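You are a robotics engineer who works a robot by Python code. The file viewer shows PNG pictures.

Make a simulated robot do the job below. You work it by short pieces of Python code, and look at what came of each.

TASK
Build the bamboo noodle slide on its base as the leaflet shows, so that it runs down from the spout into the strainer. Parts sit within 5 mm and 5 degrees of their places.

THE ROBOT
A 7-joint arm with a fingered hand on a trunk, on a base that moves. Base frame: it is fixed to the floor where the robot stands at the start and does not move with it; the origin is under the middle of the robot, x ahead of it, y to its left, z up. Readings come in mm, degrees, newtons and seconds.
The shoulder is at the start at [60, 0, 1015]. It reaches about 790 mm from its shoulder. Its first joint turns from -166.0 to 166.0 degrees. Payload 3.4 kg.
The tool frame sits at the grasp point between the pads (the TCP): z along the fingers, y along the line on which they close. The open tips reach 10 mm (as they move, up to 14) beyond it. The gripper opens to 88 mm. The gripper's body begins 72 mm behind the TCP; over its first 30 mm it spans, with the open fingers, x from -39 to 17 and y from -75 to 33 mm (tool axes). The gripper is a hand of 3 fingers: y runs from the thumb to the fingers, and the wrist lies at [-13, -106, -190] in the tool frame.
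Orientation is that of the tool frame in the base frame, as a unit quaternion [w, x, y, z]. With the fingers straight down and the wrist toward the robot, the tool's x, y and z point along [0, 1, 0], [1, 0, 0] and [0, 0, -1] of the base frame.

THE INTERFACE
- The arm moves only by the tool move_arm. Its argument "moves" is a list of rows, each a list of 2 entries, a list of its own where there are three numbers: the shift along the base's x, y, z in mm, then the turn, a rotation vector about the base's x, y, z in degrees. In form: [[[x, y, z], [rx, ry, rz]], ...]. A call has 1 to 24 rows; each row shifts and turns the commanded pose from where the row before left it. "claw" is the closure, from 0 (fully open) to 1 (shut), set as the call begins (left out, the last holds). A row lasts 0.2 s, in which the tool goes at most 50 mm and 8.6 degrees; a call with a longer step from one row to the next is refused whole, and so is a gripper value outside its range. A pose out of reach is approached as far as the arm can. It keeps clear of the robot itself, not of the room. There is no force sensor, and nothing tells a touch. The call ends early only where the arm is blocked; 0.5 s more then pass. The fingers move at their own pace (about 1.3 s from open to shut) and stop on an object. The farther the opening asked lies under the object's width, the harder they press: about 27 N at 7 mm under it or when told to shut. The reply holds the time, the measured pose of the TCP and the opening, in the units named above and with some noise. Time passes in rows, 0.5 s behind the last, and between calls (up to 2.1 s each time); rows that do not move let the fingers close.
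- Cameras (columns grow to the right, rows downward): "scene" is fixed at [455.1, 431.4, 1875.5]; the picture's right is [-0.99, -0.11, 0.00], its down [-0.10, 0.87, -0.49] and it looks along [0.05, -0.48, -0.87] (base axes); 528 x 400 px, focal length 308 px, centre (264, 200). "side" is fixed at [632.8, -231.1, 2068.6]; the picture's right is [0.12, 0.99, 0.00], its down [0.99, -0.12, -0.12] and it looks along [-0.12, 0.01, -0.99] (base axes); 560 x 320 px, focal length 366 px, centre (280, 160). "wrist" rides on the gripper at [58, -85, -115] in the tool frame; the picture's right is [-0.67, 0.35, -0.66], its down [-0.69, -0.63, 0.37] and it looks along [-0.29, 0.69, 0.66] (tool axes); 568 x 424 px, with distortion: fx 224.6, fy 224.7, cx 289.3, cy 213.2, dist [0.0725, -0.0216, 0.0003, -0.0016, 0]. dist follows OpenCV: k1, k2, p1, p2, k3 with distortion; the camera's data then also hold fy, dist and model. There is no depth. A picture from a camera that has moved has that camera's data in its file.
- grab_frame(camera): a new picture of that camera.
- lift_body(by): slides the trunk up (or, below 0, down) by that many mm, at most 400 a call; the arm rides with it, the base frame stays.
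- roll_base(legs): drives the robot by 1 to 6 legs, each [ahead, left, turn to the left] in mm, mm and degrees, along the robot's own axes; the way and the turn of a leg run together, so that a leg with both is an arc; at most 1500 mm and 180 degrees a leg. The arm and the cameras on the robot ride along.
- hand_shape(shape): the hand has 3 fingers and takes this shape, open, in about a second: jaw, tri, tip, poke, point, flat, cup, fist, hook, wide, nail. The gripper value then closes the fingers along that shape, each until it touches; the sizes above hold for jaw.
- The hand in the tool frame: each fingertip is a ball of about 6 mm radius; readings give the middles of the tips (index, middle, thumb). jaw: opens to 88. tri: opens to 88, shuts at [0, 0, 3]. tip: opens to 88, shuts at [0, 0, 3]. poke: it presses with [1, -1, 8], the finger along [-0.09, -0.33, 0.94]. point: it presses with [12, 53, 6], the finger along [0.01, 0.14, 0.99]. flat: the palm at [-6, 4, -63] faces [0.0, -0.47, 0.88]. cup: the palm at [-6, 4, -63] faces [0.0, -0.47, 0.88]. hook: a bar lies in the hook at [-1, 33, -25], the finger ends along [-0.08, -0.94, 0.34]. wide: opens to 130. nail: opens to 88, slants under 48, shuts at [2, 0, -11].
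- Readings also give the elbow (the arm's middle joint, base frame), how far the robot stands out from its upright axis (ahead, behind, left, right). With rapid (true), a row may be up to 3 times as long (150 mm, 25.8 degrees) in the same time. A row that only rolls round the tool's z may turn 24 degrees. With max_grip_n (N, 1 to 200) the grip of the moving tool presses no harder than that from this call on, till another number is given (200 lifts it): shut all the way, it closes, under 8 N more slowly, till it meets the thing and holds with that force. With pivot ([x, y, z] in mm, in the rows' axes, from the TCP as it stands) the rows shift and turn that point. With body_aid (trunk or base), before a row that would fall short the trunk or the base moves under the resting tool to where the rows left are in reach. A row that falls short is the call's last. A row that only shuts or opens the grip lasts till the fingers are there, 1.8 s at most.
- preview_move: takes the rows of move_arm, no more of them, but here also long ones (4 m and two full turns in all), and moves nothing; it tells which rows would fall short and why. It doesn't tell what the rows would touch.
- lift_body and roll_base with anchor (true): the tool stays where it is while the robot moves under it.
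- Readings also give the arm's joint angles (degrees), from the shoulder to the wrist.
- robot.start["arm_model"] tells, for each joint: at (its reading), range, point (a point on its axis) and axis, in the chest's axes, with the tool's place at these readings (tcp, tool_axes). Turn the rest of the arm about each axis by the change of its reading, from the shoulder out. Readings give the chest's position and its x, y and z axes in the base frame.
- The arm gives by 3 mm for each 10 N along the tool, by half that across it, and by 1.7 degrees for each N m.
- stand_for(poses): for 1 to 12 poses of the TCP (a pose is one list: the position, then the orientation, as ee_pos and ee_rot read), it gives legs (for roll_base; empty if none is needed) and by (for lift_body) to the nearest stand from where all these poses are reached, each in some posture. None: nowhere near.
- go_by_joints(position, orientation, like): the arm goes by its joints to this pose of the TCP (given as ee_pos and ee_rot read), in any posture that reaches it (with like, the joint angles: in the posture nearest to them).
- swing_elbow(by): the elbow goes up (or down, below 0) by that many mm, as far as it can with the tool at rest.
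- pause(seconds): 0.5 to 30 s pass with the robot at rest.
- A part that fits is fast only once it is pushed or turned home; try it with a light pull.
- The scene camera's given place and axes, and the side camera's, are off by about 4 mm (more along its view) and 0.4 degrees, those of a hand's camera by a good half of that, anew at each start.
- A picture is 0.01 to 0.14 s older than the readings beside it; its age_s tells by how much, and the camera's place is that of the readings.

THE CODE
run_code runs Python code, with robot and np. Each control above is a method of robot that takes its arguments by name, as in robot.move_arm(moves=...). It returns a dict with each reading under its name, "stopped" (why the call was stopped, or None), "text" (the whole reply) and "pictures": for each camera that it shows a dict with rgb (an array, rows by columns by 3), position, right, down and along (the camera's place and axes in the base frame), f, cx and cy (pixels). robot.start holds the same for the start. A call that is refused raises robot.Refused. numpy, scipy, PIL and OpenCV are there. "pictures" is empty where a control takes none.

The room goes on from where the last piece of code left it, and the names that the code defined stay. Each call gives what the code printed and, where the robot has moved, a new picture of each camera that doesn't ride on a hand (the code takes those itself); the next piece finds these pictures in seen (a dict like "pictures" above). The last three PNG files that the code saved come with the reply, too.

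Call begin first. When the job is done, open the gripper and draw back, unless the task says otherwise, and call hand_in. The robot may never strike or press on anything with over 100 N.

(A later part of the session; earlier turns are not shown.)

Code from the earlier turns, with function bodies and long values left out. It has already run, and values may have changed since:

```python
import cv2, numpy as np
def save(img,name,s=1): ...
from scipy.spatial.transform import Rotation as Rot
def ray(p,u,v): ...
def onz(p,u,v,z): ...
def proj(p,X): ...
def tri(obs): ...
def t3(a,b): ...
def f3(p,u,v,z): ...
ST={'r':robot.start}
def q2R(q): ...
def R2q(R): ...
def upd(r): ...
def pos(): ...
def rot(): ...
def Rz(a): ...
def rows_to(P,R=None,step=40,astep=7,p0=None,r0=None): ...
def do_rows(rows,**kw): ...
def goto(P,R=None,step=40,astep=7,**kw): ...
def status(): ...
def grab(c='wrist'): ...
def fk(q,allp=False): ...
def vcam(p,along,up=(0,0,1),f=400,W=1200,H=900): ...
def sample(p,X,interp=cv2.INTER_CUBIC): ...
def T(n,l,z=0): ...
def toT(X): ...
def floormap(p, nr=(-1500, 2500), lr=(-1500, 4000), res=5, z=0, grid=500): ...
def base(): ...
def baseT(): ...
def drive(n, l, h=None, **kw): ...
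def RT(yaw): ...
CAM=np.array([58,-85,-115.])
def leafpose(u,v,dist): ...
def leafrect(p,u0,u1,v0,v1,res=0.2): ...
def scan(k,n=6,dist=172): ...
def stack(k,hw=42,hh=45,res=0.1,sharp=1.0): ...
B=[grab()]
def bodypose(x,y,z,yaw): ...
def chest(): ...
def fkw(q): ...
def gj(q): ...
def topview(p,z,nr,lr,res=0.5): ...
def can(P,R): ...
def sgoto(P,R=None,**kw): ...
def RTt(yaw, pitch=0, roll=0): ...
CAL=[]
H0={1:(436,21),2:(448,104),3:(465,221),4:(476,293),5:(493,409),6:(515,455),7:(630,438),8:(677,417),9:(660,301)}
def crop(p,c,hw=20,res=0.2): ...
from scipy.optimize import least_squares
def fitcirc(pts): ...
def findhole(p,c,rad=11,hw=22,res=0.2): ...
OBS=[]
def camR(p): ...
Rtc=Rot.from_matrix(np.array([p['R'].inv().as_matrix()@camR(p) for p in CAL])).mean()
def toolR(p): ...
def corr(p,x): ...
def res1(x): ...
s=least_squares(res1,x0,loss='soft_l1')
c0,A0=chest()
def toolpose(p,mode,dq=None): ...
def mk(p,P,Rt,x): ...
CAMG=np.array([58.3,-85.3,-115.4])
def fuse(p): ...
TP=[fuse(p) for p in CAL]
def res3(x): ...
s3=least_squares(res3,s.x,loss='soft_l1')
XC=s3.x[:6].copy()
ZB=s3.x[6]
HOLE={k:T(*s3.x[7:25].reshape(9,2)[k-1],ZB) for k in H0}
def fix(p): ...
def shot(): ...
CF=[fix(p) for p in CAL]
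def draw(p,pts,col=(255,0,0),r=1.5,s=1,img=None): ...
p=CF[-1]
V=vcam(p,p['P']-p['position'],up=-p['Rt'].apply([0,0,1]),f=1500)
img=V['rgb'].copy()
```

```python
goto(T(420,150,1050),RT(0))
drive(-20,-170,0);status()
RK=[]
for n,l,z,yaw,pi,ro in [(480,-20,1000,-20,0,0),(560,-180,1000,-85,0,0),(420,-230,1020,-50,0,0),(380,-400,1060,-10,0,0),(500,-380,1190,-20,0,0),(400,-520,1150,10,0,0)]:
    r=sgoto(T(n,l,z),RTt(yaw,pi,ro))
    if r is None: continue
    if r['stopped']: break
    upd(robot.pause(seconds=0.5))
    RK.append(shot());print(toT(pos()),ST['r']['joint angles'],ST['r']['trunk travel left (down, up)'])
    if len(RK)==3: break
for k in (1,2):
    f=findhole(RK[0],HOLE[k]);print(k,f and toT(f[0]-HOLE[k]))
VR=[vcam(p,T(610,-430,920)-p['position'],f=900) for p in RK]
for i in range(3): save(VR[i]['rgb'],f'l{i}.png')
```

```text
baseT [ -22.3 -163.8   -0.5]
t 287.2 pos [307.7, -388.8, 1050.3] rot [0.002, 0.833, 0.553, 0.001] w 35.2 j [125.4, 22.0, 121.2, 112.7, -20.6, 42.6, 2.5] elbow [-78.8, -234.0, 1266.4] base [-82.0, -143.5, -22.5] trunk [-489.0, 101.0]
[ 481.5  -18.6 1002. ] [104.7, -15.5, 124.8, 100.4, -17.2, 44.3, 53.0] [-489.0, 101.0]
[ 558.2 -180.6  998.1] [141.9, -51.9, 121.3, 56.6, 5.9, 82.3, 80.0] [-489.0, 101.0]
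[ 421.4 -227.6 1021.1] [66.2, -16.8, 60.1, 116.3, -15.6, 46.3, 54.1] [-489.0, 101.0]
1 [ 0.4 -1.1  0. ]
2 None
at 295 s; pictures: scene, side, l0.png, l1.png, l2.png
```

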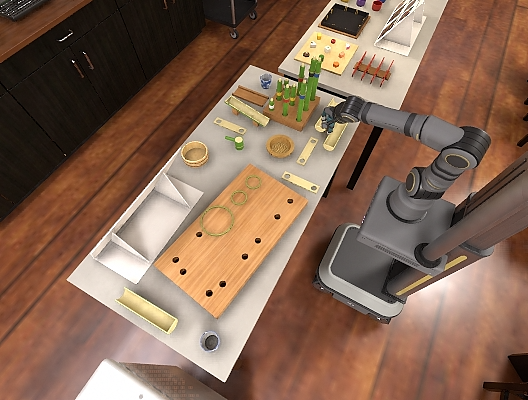

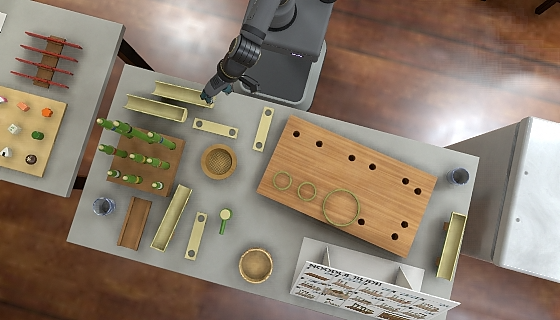

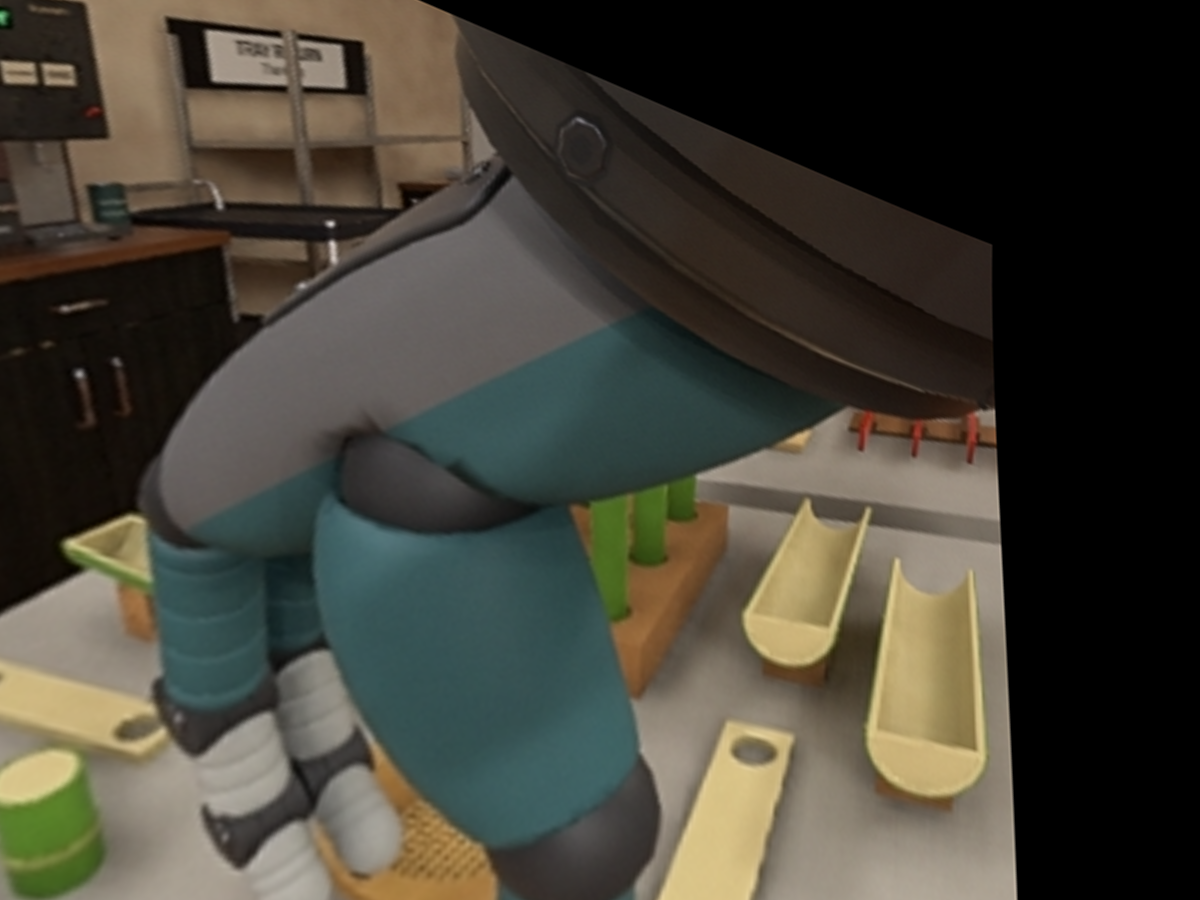

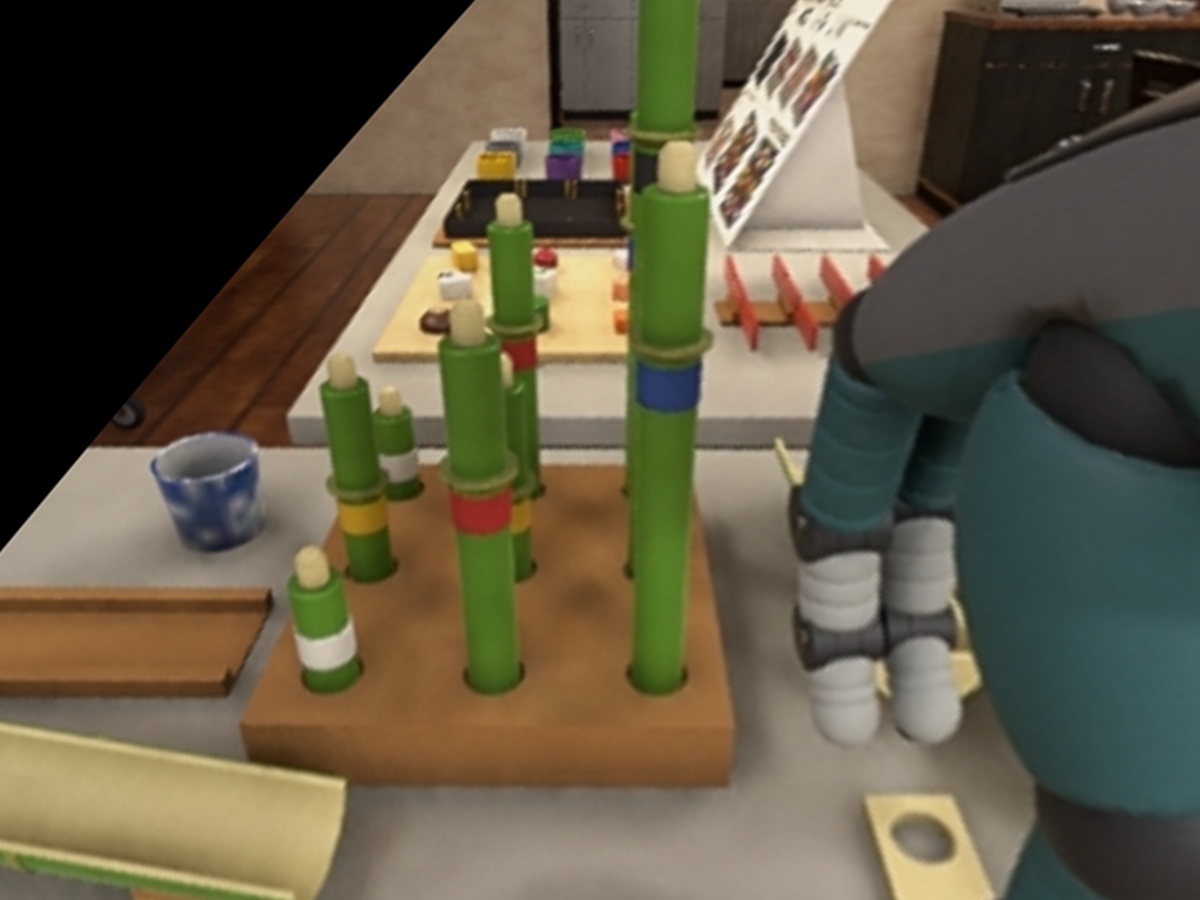

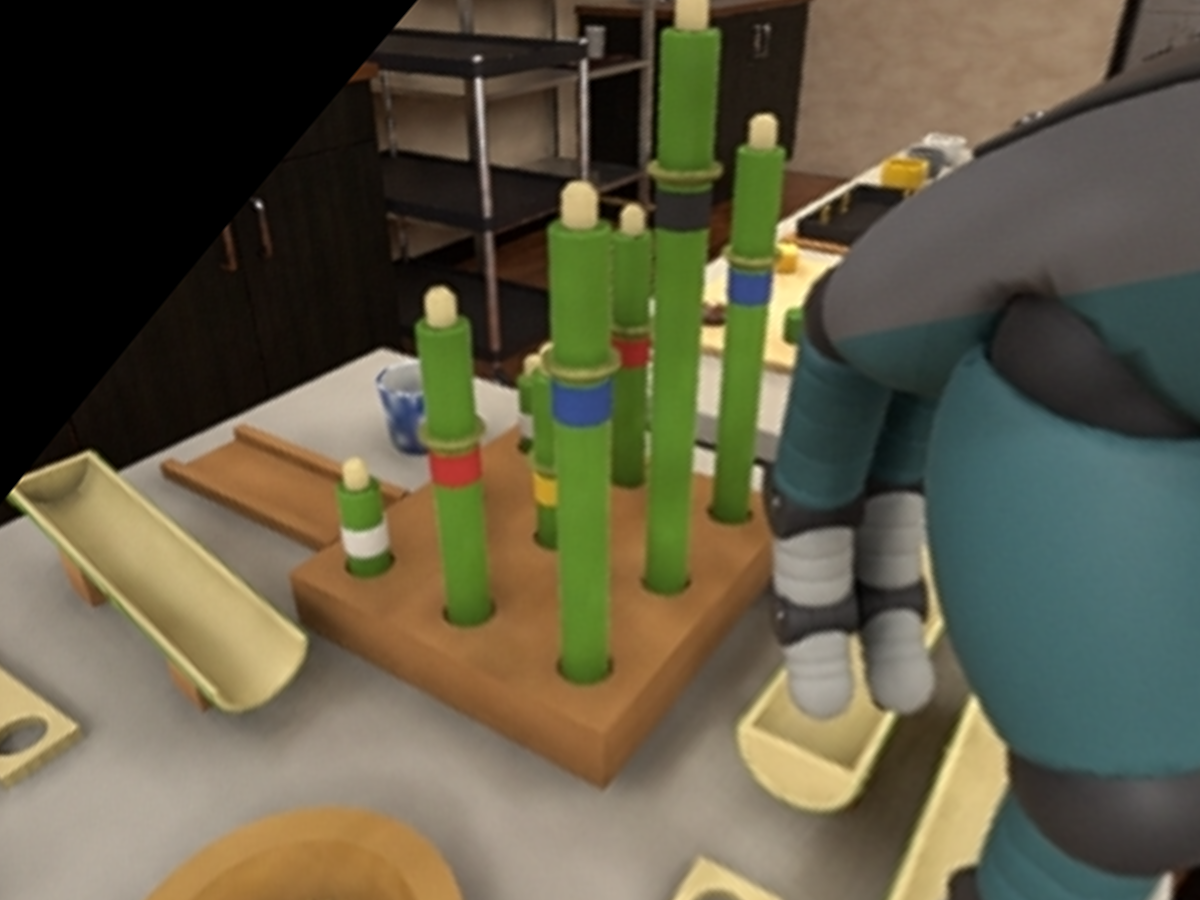

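```python
def corrv(p,x=None):
    Rt=toolR(p);P=p['position']-Rt.apply(CAMG);return mk(p,P,Rt,XC)
# far-side virtual views, re-posed with the calibration
def revc(p,V):
    q=corrv(p);M=camR(q)@camR(p).T
    return {**V,'position':q['position'],'right':M@V['right'],'down':M@V['down'],'along':M@V['along']}
VB0=revc(B[0],vcam(B[0],T(-1,-.3,-.9),f=650));VB1=revc(B[1],vcam(B[1],T(-1,-.3,-.9),f=650));VB2=revc(B[2],vcam(B[2],T(-1,-.5,-.9),f=650))
V1,V2=VR[1],VR[2]
pts={'blueA pin':[(V1,678,158),(V2,580,198),(VB0,618,25),(VB1,922,38)],
'blueA foot':[(V1,657,679),(V2,585,668),(VB0,617,304)],
'blueA collar':[(V1,671,344),(V2,581,364),(VB0,618,121)],
'blueB pin':[(V2,764,127),(VB1,688,29)],
'blueB foot':[(V2,731,513),(VB1,671,313)],
'black foot':[(V2,667,583),(VB0,539,295)],
'black collar':[(V2,685,172),(V1,665,131),(VB1,799,43)],
'redA pin':[(V1,467,314),(V2,440,301),(VB0,590,135),(VB1,904,159)],
'redA foot':[(V1,495,678),(V2,469,612),(VB0,594,344)],
'redB pin':[(V1,509,205),(V2,632,216),(VB1,661,139)],
'redB foot':[(V2,628,479),(VB0,431,319),(VB1,654,354)],
'yelA pin':[(VB0,495,202),(VB1,764,230),(V1,502,365)],
'yelB pin':[(VB0,453,238),(VB1,752,274),(V1,341,367)],
'yelB foot':[(VB0,475,377),(VB1,732,418),(V1,372,570)],
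'whA pin':[(VB0,562,323),(VB1,860,365),(V1,311,562),(V2,355,471)],
'whA foot':[(VB0,566,392),(V1,332,677),(V2,370,565)],
'whB pin':[(VB0,372,295),(VB1,631,332),(V1,389,398)],
'rack corner top':[(V1,243,724),(V2,291,578),(VB0,595,419)],
'rack corner bot':[(V1,729,784),(V2,604,786)],
}
for k,v in pts.items():
    X,e=tri(v);print(k,toT(X),e)
for V,u0,u1,v in [(V2,549,611,240),(V2,544,620,364),(V2,562,598,205),(V2,558,613,668)]:
    X=tri(pts['blueA pin'])[0];o,d0=ray(V,u0,v);o,d1=ray(V,u1,v);dm=(d0+d1)/2;t=np.linalg.norm((X-o)[:2])/np.linalg.norm(dm[:2]);print('width',np.linalg.norm(d0-d1)*t,(o+t*dm)[2])
```

```text
blueA pin [ 585.2 -379.9 1052.4] [0.3 0.2 0.9 1. ]
blueA foot [ 584.7 -377.8  837.2] [0.7 0.8 0.5]
blueA collar [ 585.  -378.7  990.5] [0.3 0.3 0.3]
blueB pin [ 585.1 -530.  1052.5] [0.4 0.4]
blueB foot [ 584.2 -527.8  837.2] [1. 1.]
black foot [ 584.1 -453.7  835.7] [0.7 0.7]
black collar [ 585.  -455.  1047.2] [0.9 0.5 0.4]
redA pin [ 655.1 -379.7 1000. ] [1.  0.4 1.9 0.5]
redA foot [ 654.7 -378.5  836.6] [0.2 0.6 0.8]
redB pin [ 655.1 -530.1 1000.4] [0.4 0.8 0.6]
redB foot [ 654.6 -527.8  836.4] [0.9 0.5 1.1]
yelA pin [ 653.6 -455.3  947.3] [1.7 0.3 1.4]
yelB pin [ 724.6 -455.1  947.2] [1.2 0.7 0.5]
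yelB foot [ 724.8 -453.9  836.5] [1.6 0.9 0.8]
whA pin [ 724.9 -380.   895.4] [1.5 0.7 1.1 0.2]
whA foot [ 725.  -379.4  835.8] [0.8 0.4 0.5]
whB pin [ 725.1 -529.8  895.3] [1.3 0.4 0.9]
rack corner top [ 752.  -349.   837.1] [2.1 1.2 1.4]
rack corner bot [ 555.7 -350.9  804. ] [0. 0.]
width 21.691819468062782 1037.5946519654576
width 28.62052755731487 989.9833617739074
width 12.348311826621197 1049.834179104005
width 25.48086019281767 835.4433001042722
at 295 s; pictures: none, as the robot has not moved
```

```python
def sideview(p,c,z0,z1,hw=25,res=0.25,grid=10,nrm=None):
    c=np.array(c,float);d=(c-p['position']) if nrm is None else np.array(nrm,float);d[2]=0;d/=np.linalg.norm(d);r=np.cross(d,[0,0,1])
    us=np.arange(-hw,hw,res);zs=np.arange(z1,z0,-res);UU,ZZ=np.meshgrid(us,zs)
    X=np.array([c[0],c[1],0])+UU[...,None]*r+ZZ[...,None]*np.array([0,0,1.])
    img=np.ascontiguousarray(sample(p,X))
    if grid:
        for z in range(int(np.ceil(z0/grid)*grid),int(z1),grid):
            y=int(round((z1-z)/res));cv2.line(img,(0,y),(14,y),(255,0,255),1);cv2.line(img,(img.shape[1]-14,y),(img.shape[1],y),(255,0,255),1);cv2.putText(img,str(z),(15,y+4),0,.35,(255,0,255),1)
        for u in range(-int(hw//grid)*grid,int(hw)+1,grid):
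            x=int(round((u+hw)/res))
            for y in range(0,img.shape[0],12): cv2.line(img,(x,y),(x,y+1),(255,0,0) if u else (0,255,255),1)
    return img
POST={'blueA':(585,-379.7),'black':(585,-454.8),'blueB':(585,-529.8),'redA':(655,-379.7),'yelA':(655,-454.8),'redB':(655,-529.8),'whA':(725,-379.7),'yelB':(725,-454.8),'whB':(725,-529.8)}
save(np.hstack([sideview(p,T(*POST[k]),815,1130) for p,k in [(RK[2],'black'),(RK[2],'blueA'),(RK[2],'blueB'),(RK[2],'redA'),(RK[1],'yelB'),(RK[1],'whA'),(corrv(B[0]),'whA'),(corrv(B[1]),'blueB')]]),'l1.png')
```

```text
at 295 s; pictures: l1.png
```

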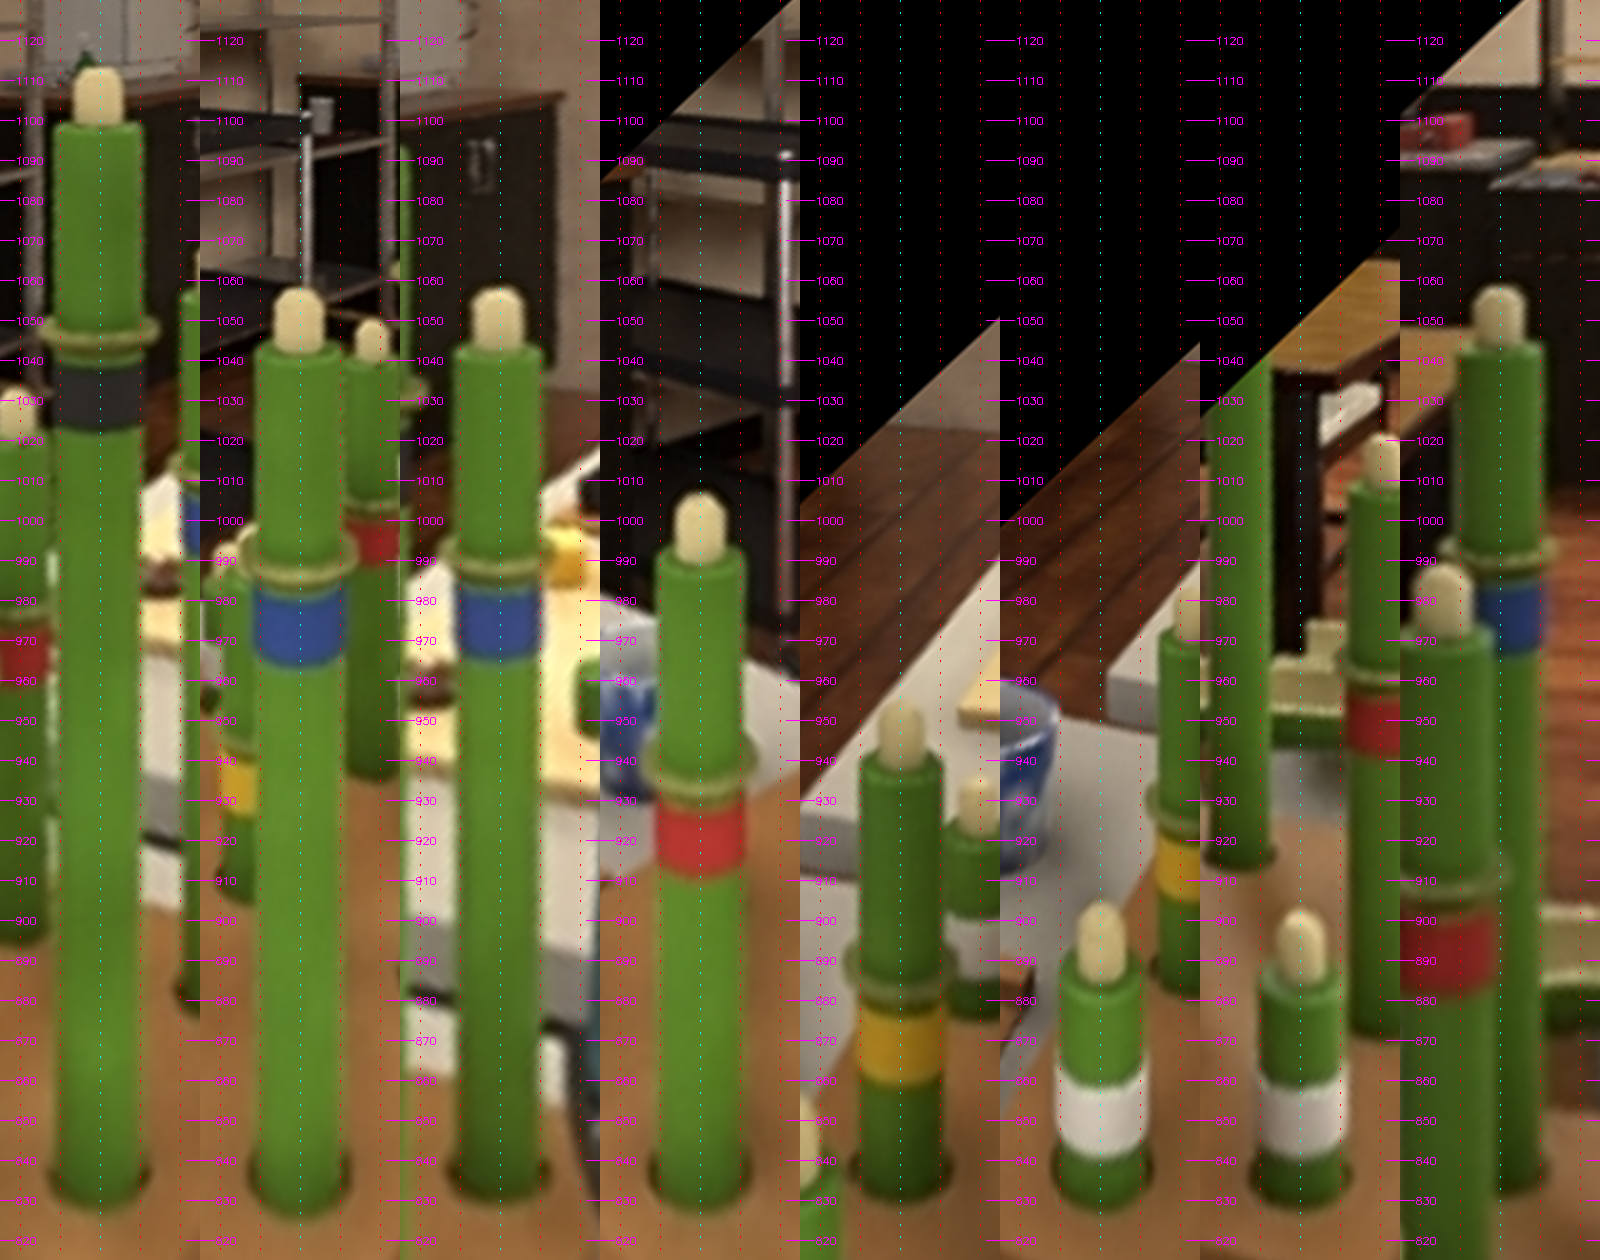

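```python
SH={'black':1099,'blueA':1043,'blueB':1043,'redA':991,'redB':991,'yelA':939,'yelB':939,'whA':887,'whB':887}
goto(T(420,-230,1080),RT(-25))
upd(robot.lift_body(by=90));status()
def mv(d,rv=(0,0,0),step=40,astep=7,**kw):
    d=np.array(d,float);rv=np.array(rv,float)
    n=int(max(1,np.ceil(np.linalg.norm(d)/step),np.ceil(np.linalg.norm(rv)/astep)))
    return do_rows([[(d/n).tolist(),(rv/n).tolist()]]*n,**kw)
def fine(P,R,tol=0.45,atol=0.15,it=4,v=False):
    for i in range(it+1):
        p=shot();d=P-p['P'];rv=(R*p['Rt'].inv()).as_rotvec(degrees=True)
        if v:
            with np.printoptions(precision=2): print(' err',toT(d),rv)
        if (np.linalg.norm(d)<tol and np.linalg.norm(rv)<atol) or i==it: return p
        g=1 if i==0 else .7
        r=mv(d*g,rv*g)
        if r['stopped']: return shot()
GO=np.array([-2.2,0.8,0])
R=RT(-25);P=T(*POST['black'],1150)-R.apply(GO)
sgoto(P,R,claw=0.5);status()
p=fine(P,R,v=True)
with np.printoptions(precision=2):
  for d in ([0,0,0],[0,0,0],[1,0,0],[1,0,0],[-1,0,0],[-1,0,0],[0,1,0],[0,1,0],[0,-2,0],[0,0,-1],[0,0,1]):
    mv(d);q=shot();print(d,q['P']-p['P'],q['ee']-p['P'],(q['Rt']*p['Rt'].inv()).as_rotvec(degrees=True),q['j'])
save(q['rgb'],'l1.png',2)
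```

```text
t 298.1 pos [301.6, -372.0, 1167.8] rot [0.0, 0.93, 0.367, -0.002] w 35.2 j [47.2, -17.5, 33.5, 112.1, 2.8, 46.3, 11.3] elbow [-25.2, -114.6, 1361.3] base [-82.0, -143.3, -22.5] trunk [-579.0, 11.0]
t 300.2 pos [371.7, -638.4, 1149.0] rot [-0.003, 0.93, 0.368, 0.004] w 42.2 j [39.3, 47.6, 28.0, 36.1, -21.0, 62.4, 1.4] elbow [88.7, -344.1, 1261.3] base [-82.0, -143.3, -22.5] trunk [-579.0, 11.0]
 err [ 0.39 -0.24 -0.04] [-0.45  0.18 -0.26]
 err [-1.09 -0.12 -0.16] [0.02 0.28 0.27]
 err [-1.    0.42 -0.08] [ 0.12 -0.17  0.3 ]
 err [-0.8  -0.3  -0.48] [ 0.12 -0.35 -0.25]
 err [ 0.27 -1.01 -0.12] [0.05 0.21 0.28]
[0, 0, 0] [ 0.16 -0.21 -0.2 ] [ 0.68  0.11 -0.62] [ 0.01 -0.01  0.  ] [39.6, 46.3, 27.6, 38.6, -21.1, 60.8, 2.4]
[0, 0, 0] [ 0.16 -0.21 -0.23] [ 0.68  0.11 -0.62] [ 0.01 -0.01  0.  ] [39.6, 46.3, 27.6, 38.6, -21.1, 60.8, 2.4]
[1, 0, 0] [0.47 0.03 0.39] [ 0.28  0.31 -0.22] [ 0.01 -0.03 -0.01] [39.4, 46.6, 27.6, 38.0, -21.2, 61.1, 2.4]
[1, 0, 0] [ 1.26 -0.28  0.49] [ 1.08 -0.29  0.58] [-0.02 -0.01  0.04] [39.2, 46.8, 27.5, 37.7, -21.3, 61.2, 2.4]
[-1, 0, 0] [-0.09 -0.39 -0.06] [-1.12 -0.29 -0.02] [-0.07 -0.    0.02] [39.4, 46.5, 27.5, 38.3, -21.2, 60.9, 2.4]
[-1, 0, 0] [-0.87 -0.36 -0.11] [-1.62 -0.29 -1.02] [-0.    0.02  0.04] [39.6, 46.3, 27.6, 38.6, -21.1, 60.9, 2.3]
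[0, 1, 0] [-1.12  0.4  -0.38] [-1.92  0.71 -1.12] [-0.03  0.01  0.02] [39.8, 45.9, 27.6, 39.4, -21.0, 60.5, 2.5]
[0, 1, 0] [-0.82  1.38 -0.14] [-0.82  1.51 -0.62] [0.   0.03 0.03] [39.9, 45.6, 27.6, 39.9, -21.0, 60.4, 2.6]
[0, -2, 0] [-0.58 -0.2  -0.06] [-0.92 -0.09 -0.22] [ 0.03 -0.02  0.01] [39.7, 46.2, 27.6, 38.8, -21.0, 60.8, 2.4]
[0, 0, -1] [-1.14 -0.33 -1.52] [-1.52  0.51 -1.82] [ 0.02  0.03 -0.01] [39.8, 46.1, 27.5, 39.2, -21.0, 60.5, 2.4]
[0, 0, 1] [-1.17 -0.39 -1.58] [-0.52  0.21 -2.42] [ 0.   -0.01 -0.03] [39.8, 46.1, 27.5, 39.1, -21.0, 60.5, 2.4]
at 309 s; pictures: scene, side, l1.png
```

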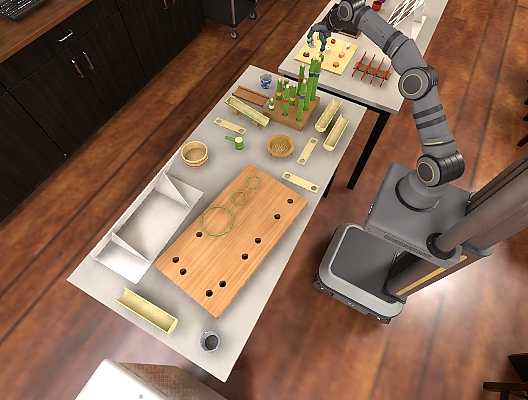

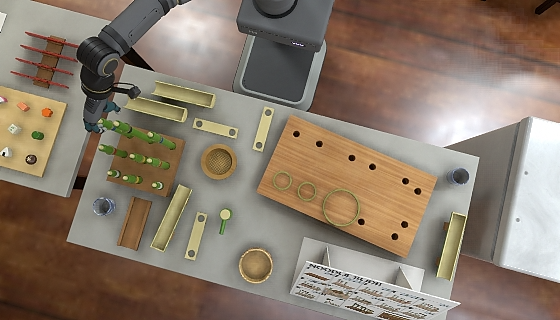

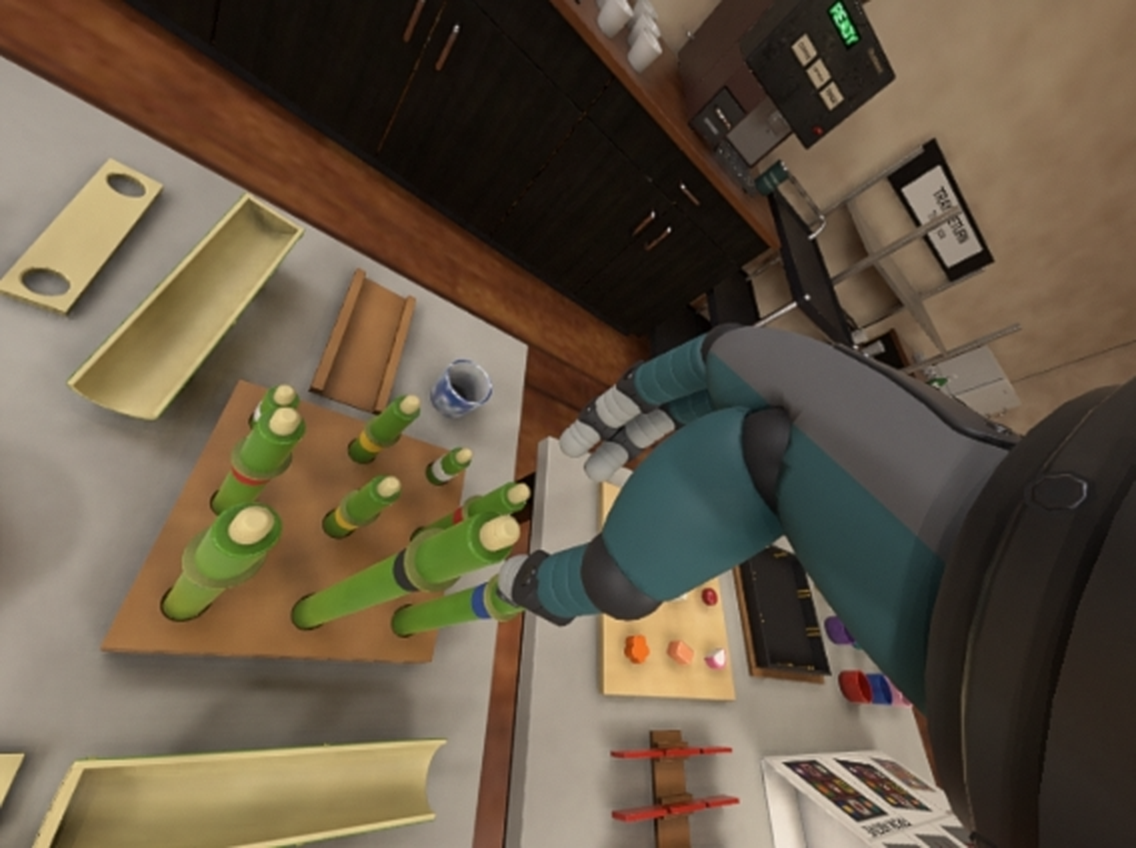

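```python
def circle3(c,r,ax=(0,0,1),n=48):
    ax=np.array(ax,float);ax/=np.linalg.norm(ax);a=np.cross(ax,[1,0,0.01]);a/=np.linalg.norm(a);b=np.cross(ax,a);t=np.linspace(0,2*np.pi,n)
    return np.array(c)+r*(np.cos(t)[:,None]*a+np.sin(t)[:,None]*b)
def poly(V,img,pts,col=(255,0,0)):
    uv=np.atleast_2d(proj(V,pts))
    cv2.polylines(img,[np.round(uv*16).astype(np.int32)],False,col,1,cv2.LINE_AA,4);return img
def silh(p,a,b,r,n=2):
    a=np.array(a,float);b=np.array(b,float);ax=(b-a)/np.linalg.norm(b-a);w=p['position']-a;w-=ax*(w@ax);D=np.linalg.norm(w);w/=D;s=np.cross(ax,w)
    ca=r/D;sa=np.sqrt(1-ca*ca);t=np.linspace(0,1,n)[:,None]
    return [a+(b-a)*t+r*(ca*w+sg*sa*s) for sg in(1,-1)],s
RP=10.75
def drawpost(V,img,top,bot,col=(255,0,0)):
    top=np.array(top,float);bot=np.array(bot,float);ax=(top-bot)/np.linalg.norm(top-bot)
    for ln in silh(V,top,bot,RP)[0]: poly(V,img,ln,col)
    poly(V,img,circle3(top,RP,ax),col);poly(V,img,circle3(bot,RP,ax),col);poly(V,img,circle3(top-52*ax,14,ax),col)
def look(p,X,f=1200,W=800,H=800): return vcam(p,np.array(X)-p['position'],up=p['Rt'].apply([0,0,-1]) if 'Rt' in p else (0,0,1),f=f,W=W,H=H)
k='black';top=T(*POST[k],SH[k]);foot=T(*POST[k],836)
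V=look(q,(top+foot)/2+[0,0,60],f=1300);i1=V['rgb'].copy();drawpost(V,i1,top,foot);poly(V,i1,circle3(foot,13),(0,255,255))
P=T(*POST[k],SH[k]-22)-R.apply(GO)
mv(P-q['P'],step=20);upd(robot.pause(seconds=.5));q=shot();print(toT(q['P']-P),(q['Rt']*R.inv()).as_rotvec(degrees=True),q['tips'])
V=look(q,(top+foot)/2+[0,0,60],f=1100);i2=V['rgb'].copy();drawpost(V,i2,top,foot);poly(V,i2,circle3(foot,13),(0,255,255))
save(np.hstack([i1,i2]),'l1.png')
```

```text
[0.3 1.6 1.4] [-0.  -0.2 -0.3] [[  4.7  27.4   3.2]
 [ -9.   27.8   2.8]
 [ -0.3 -28.8   2.6]]
at 311 s; pictures: scene, side, l1.png
```

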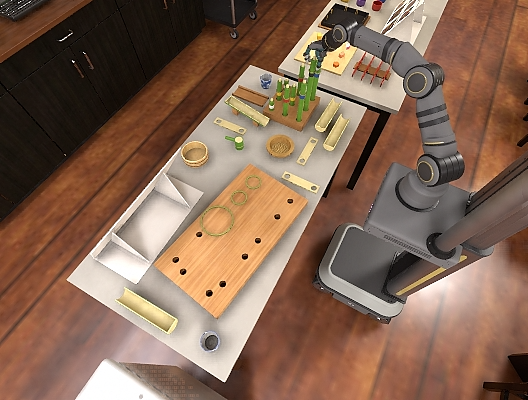

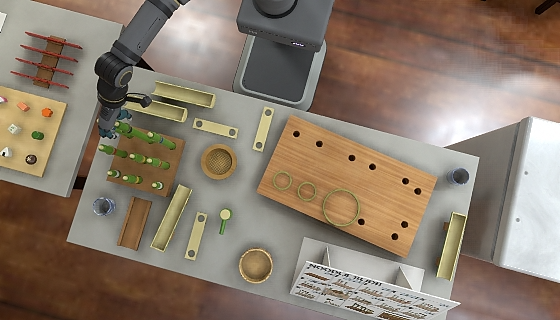

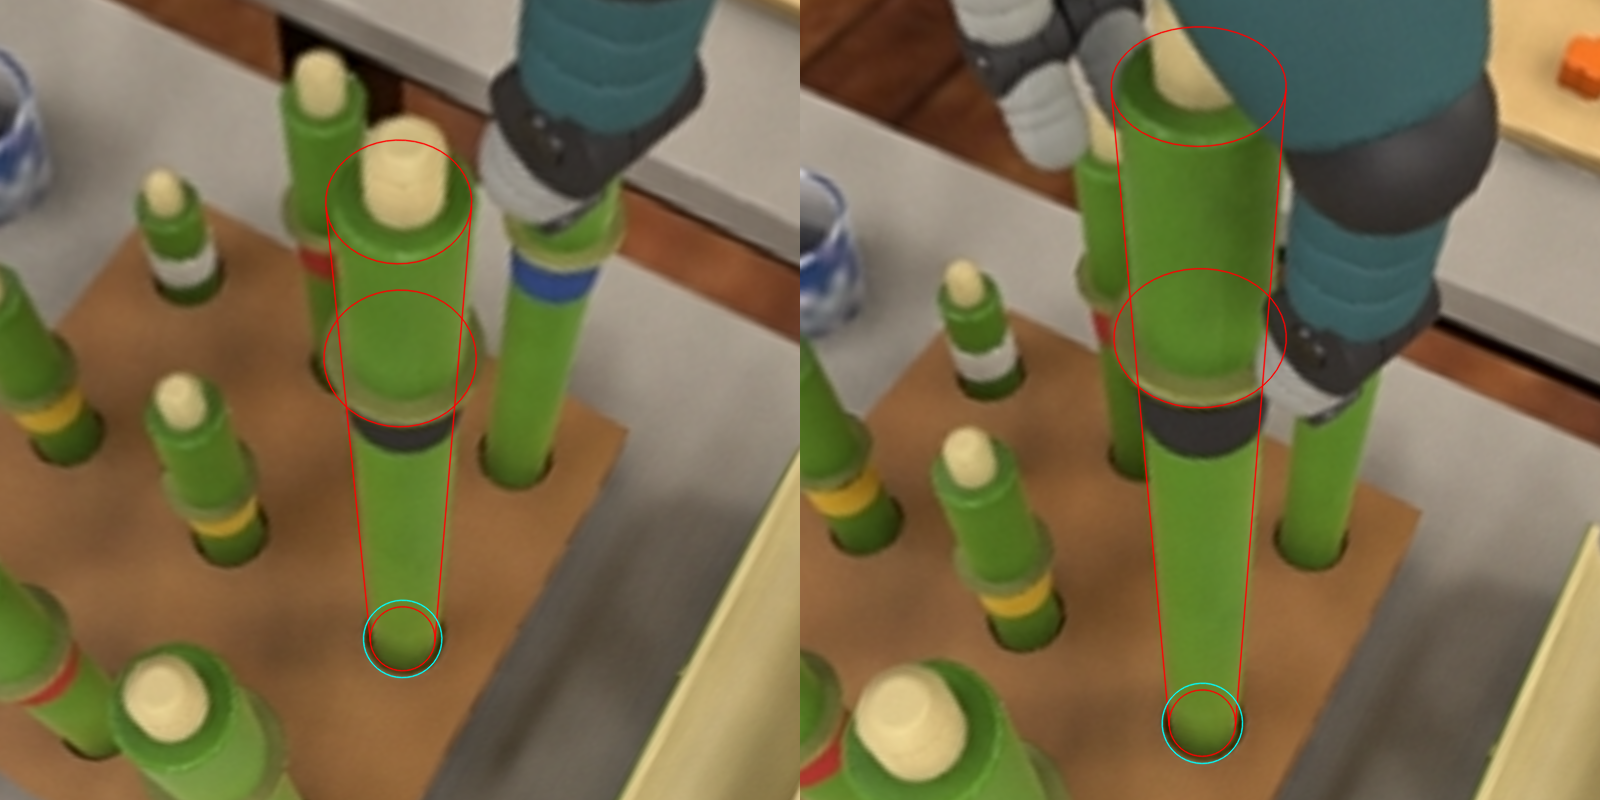

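```python
def trim(P,tol=0.5,it=3,v=False,mask=(1,1,1)):
    for i in range(it+1):
        p=shot();d=(P-p['P'])*np.array(mask)
        if v: print(' err',toT(d))
        if np.linalg.norm(d)<tol or i==it: return p
        if mv(d*(1 if i==0 else .8))['stopped']: return shot()
def grip(c,n=1,**kw):
    return upd(robot.move_arm(moves=[[[0,0,0],[0,0,0]]]*n,claw=c,**kw))
q0=trim(P,v=True)
grip(0.7);grip(1.0,max_grip_n=15);print(ST['r']['grip_width'],ST['r']['fingertips']);grip(1.0,max_grip_n=200);upd(robot.pause(seconds=.5))
q1=shot();print(q1['w'],q1['tips'],toT(q1['P']-P),(q1['Rt']*R.inv()).as_rotvec(degrees=True))
ims=[]
for q in (q0,q1):
    V=look(q,(top+foot)/2+[0,0,60],f=1100);i2=V['rgb'].copy();drawpost(V,i2,top,foot);poly(V,i2,circle3(foot,13),(0,255,255));ims.append(i2)
save(np.hstack(ims),'l1.png')
```

```text
err [-0.3 -1.6 -1.4]
 err [-0.4  0.5 -0.4]
 err [-0.3  0.5  0.1]
 err [ 0.3  0.4 -0.2]
15.4 [[5.1, 11.4, 3.1], [-10.2, 11.7, 2.9], [-0.4, -15.7, 2.0]]
13.2 [[  4.3  11.    3.2]
 [-10.2  11.7   2.9]
 [ -0.4 -15.7   2. ]] [-0.3 -0.3 -0.3] [-0.1 -0.2 -0.3]
at 316 s; pictures: scene, side, l1.png
```

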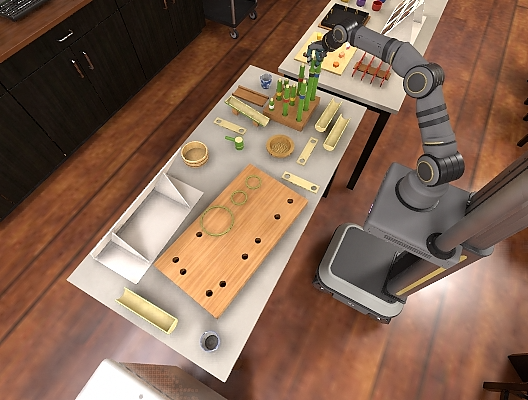

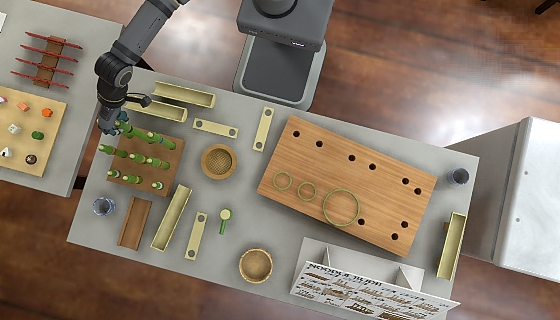

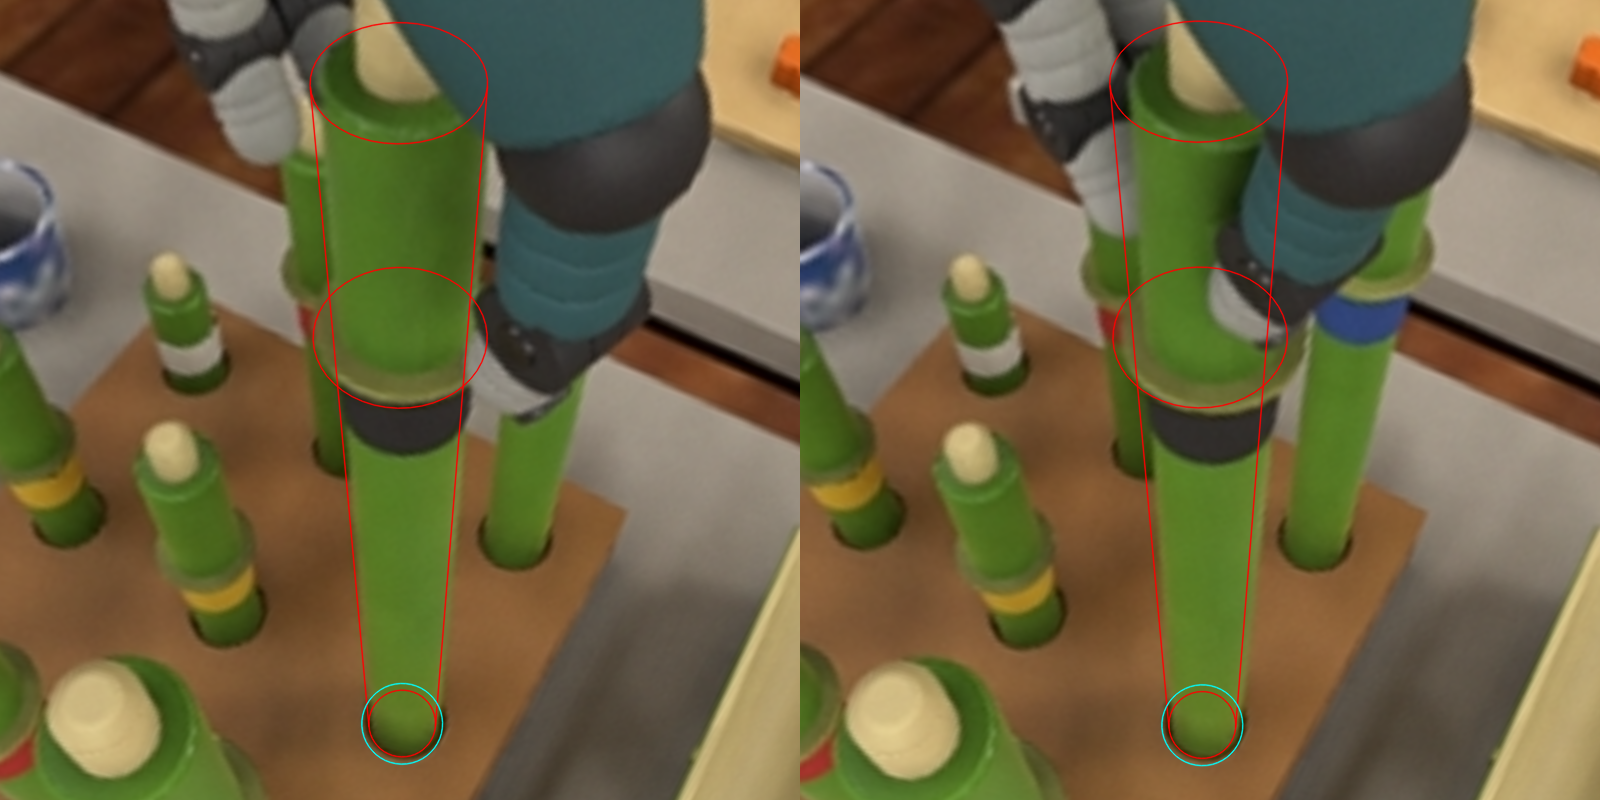

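```python
mv([0,0,15],step=5);qa=shot()
mv([0,0,35],step=8);upd(robot.pause(seconds=.5));qb=shot();status();print(toT(qb['P']-q1['P']),qb['tips'])
def intool(p,X): return p['Rt'].inv().apply(np.array(X)-p['P'])
def fromtool(p,x): return p['P']+p['Rt'].apply(x)
tt=intool(q1,top);tb=intool(q1,T(*POST[k],806))
ims=[]
for q in (q1,qa,qb):
    V=look(q,fromtool(q,[0,0,150]),f=1600,W=530,H=1100);i2=V['rgb'].copy();drawpost(V,i2,fromtool(q,tt),fromtool(q,tb));ims.append(i2)
save(np.hstack(ims),'l1.png')
```

```text
t 319.6 pos [373.0, -638.6, 1126.2] rot [0.001, 0.931, 0.364, 0.002] w 0.2 j [40.8, 44.6, 26.3, 45.8, -19.9, 55.3, 3.0] elbow [77.3, -344.2, 1269.6] base [-82.0, -143.3, -22.5] trunk [-579.0, 11.0]
[ 0.1  0.2 50.2] [[ 5.  -1.   2.5]
 [-9.   2.3  2.9]
 [-1.   2.   1.2]]
at 320 s; pictures: scene, side, l1.png
```

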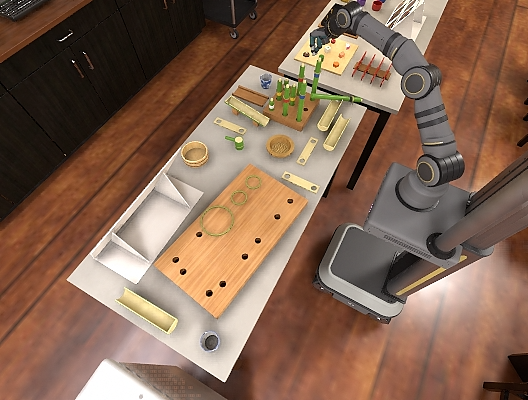

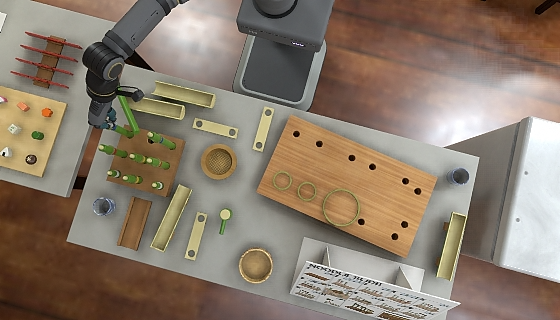

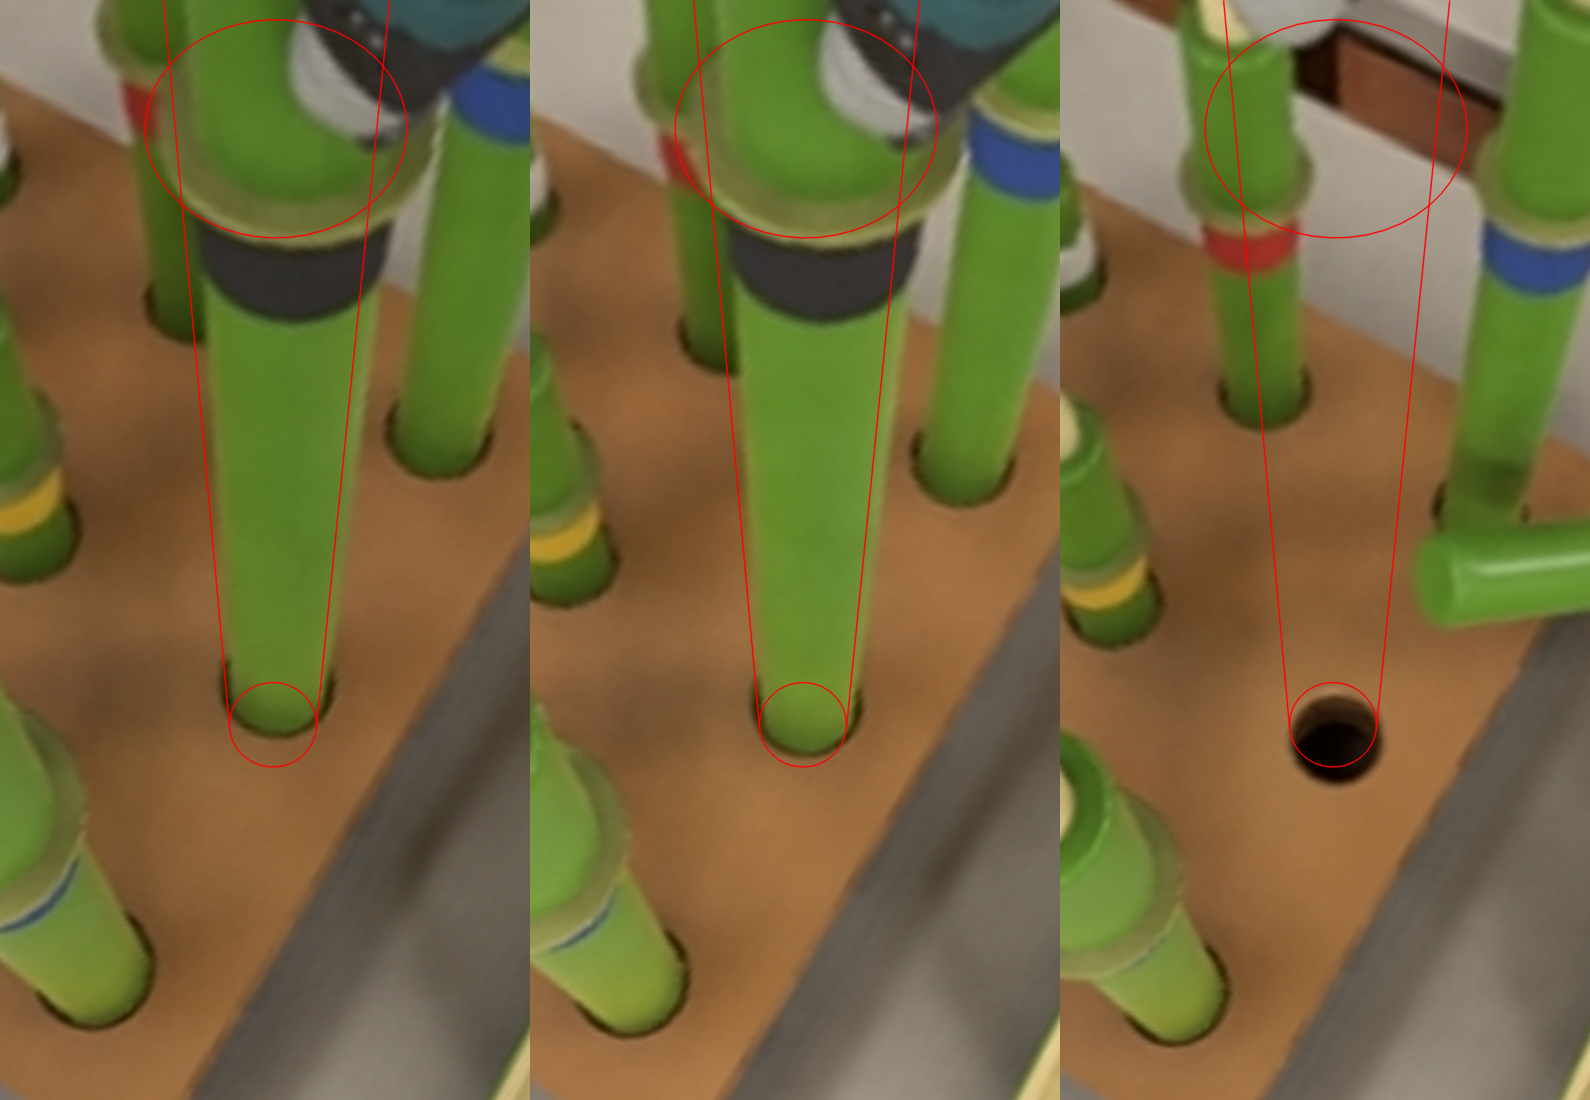

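```python
a=grab('scene');b=grab('side');w=shot()
save(a['rgb'][40:170,250:420],'l0.png',7);save(b['rgb'][50:200,70:240],'l1.png',7);save(w['rgb'],'l2.png',2.2)
print(qa['w'],qa['tips'])
```

```text
13.2 [[  4.3  11.    3.2]
 [-10.2  11.7   2.9]
 [ -0.4 -15.7   2. ]]
at 320 s; pictures: l0.png, l1.png, l2.png
```

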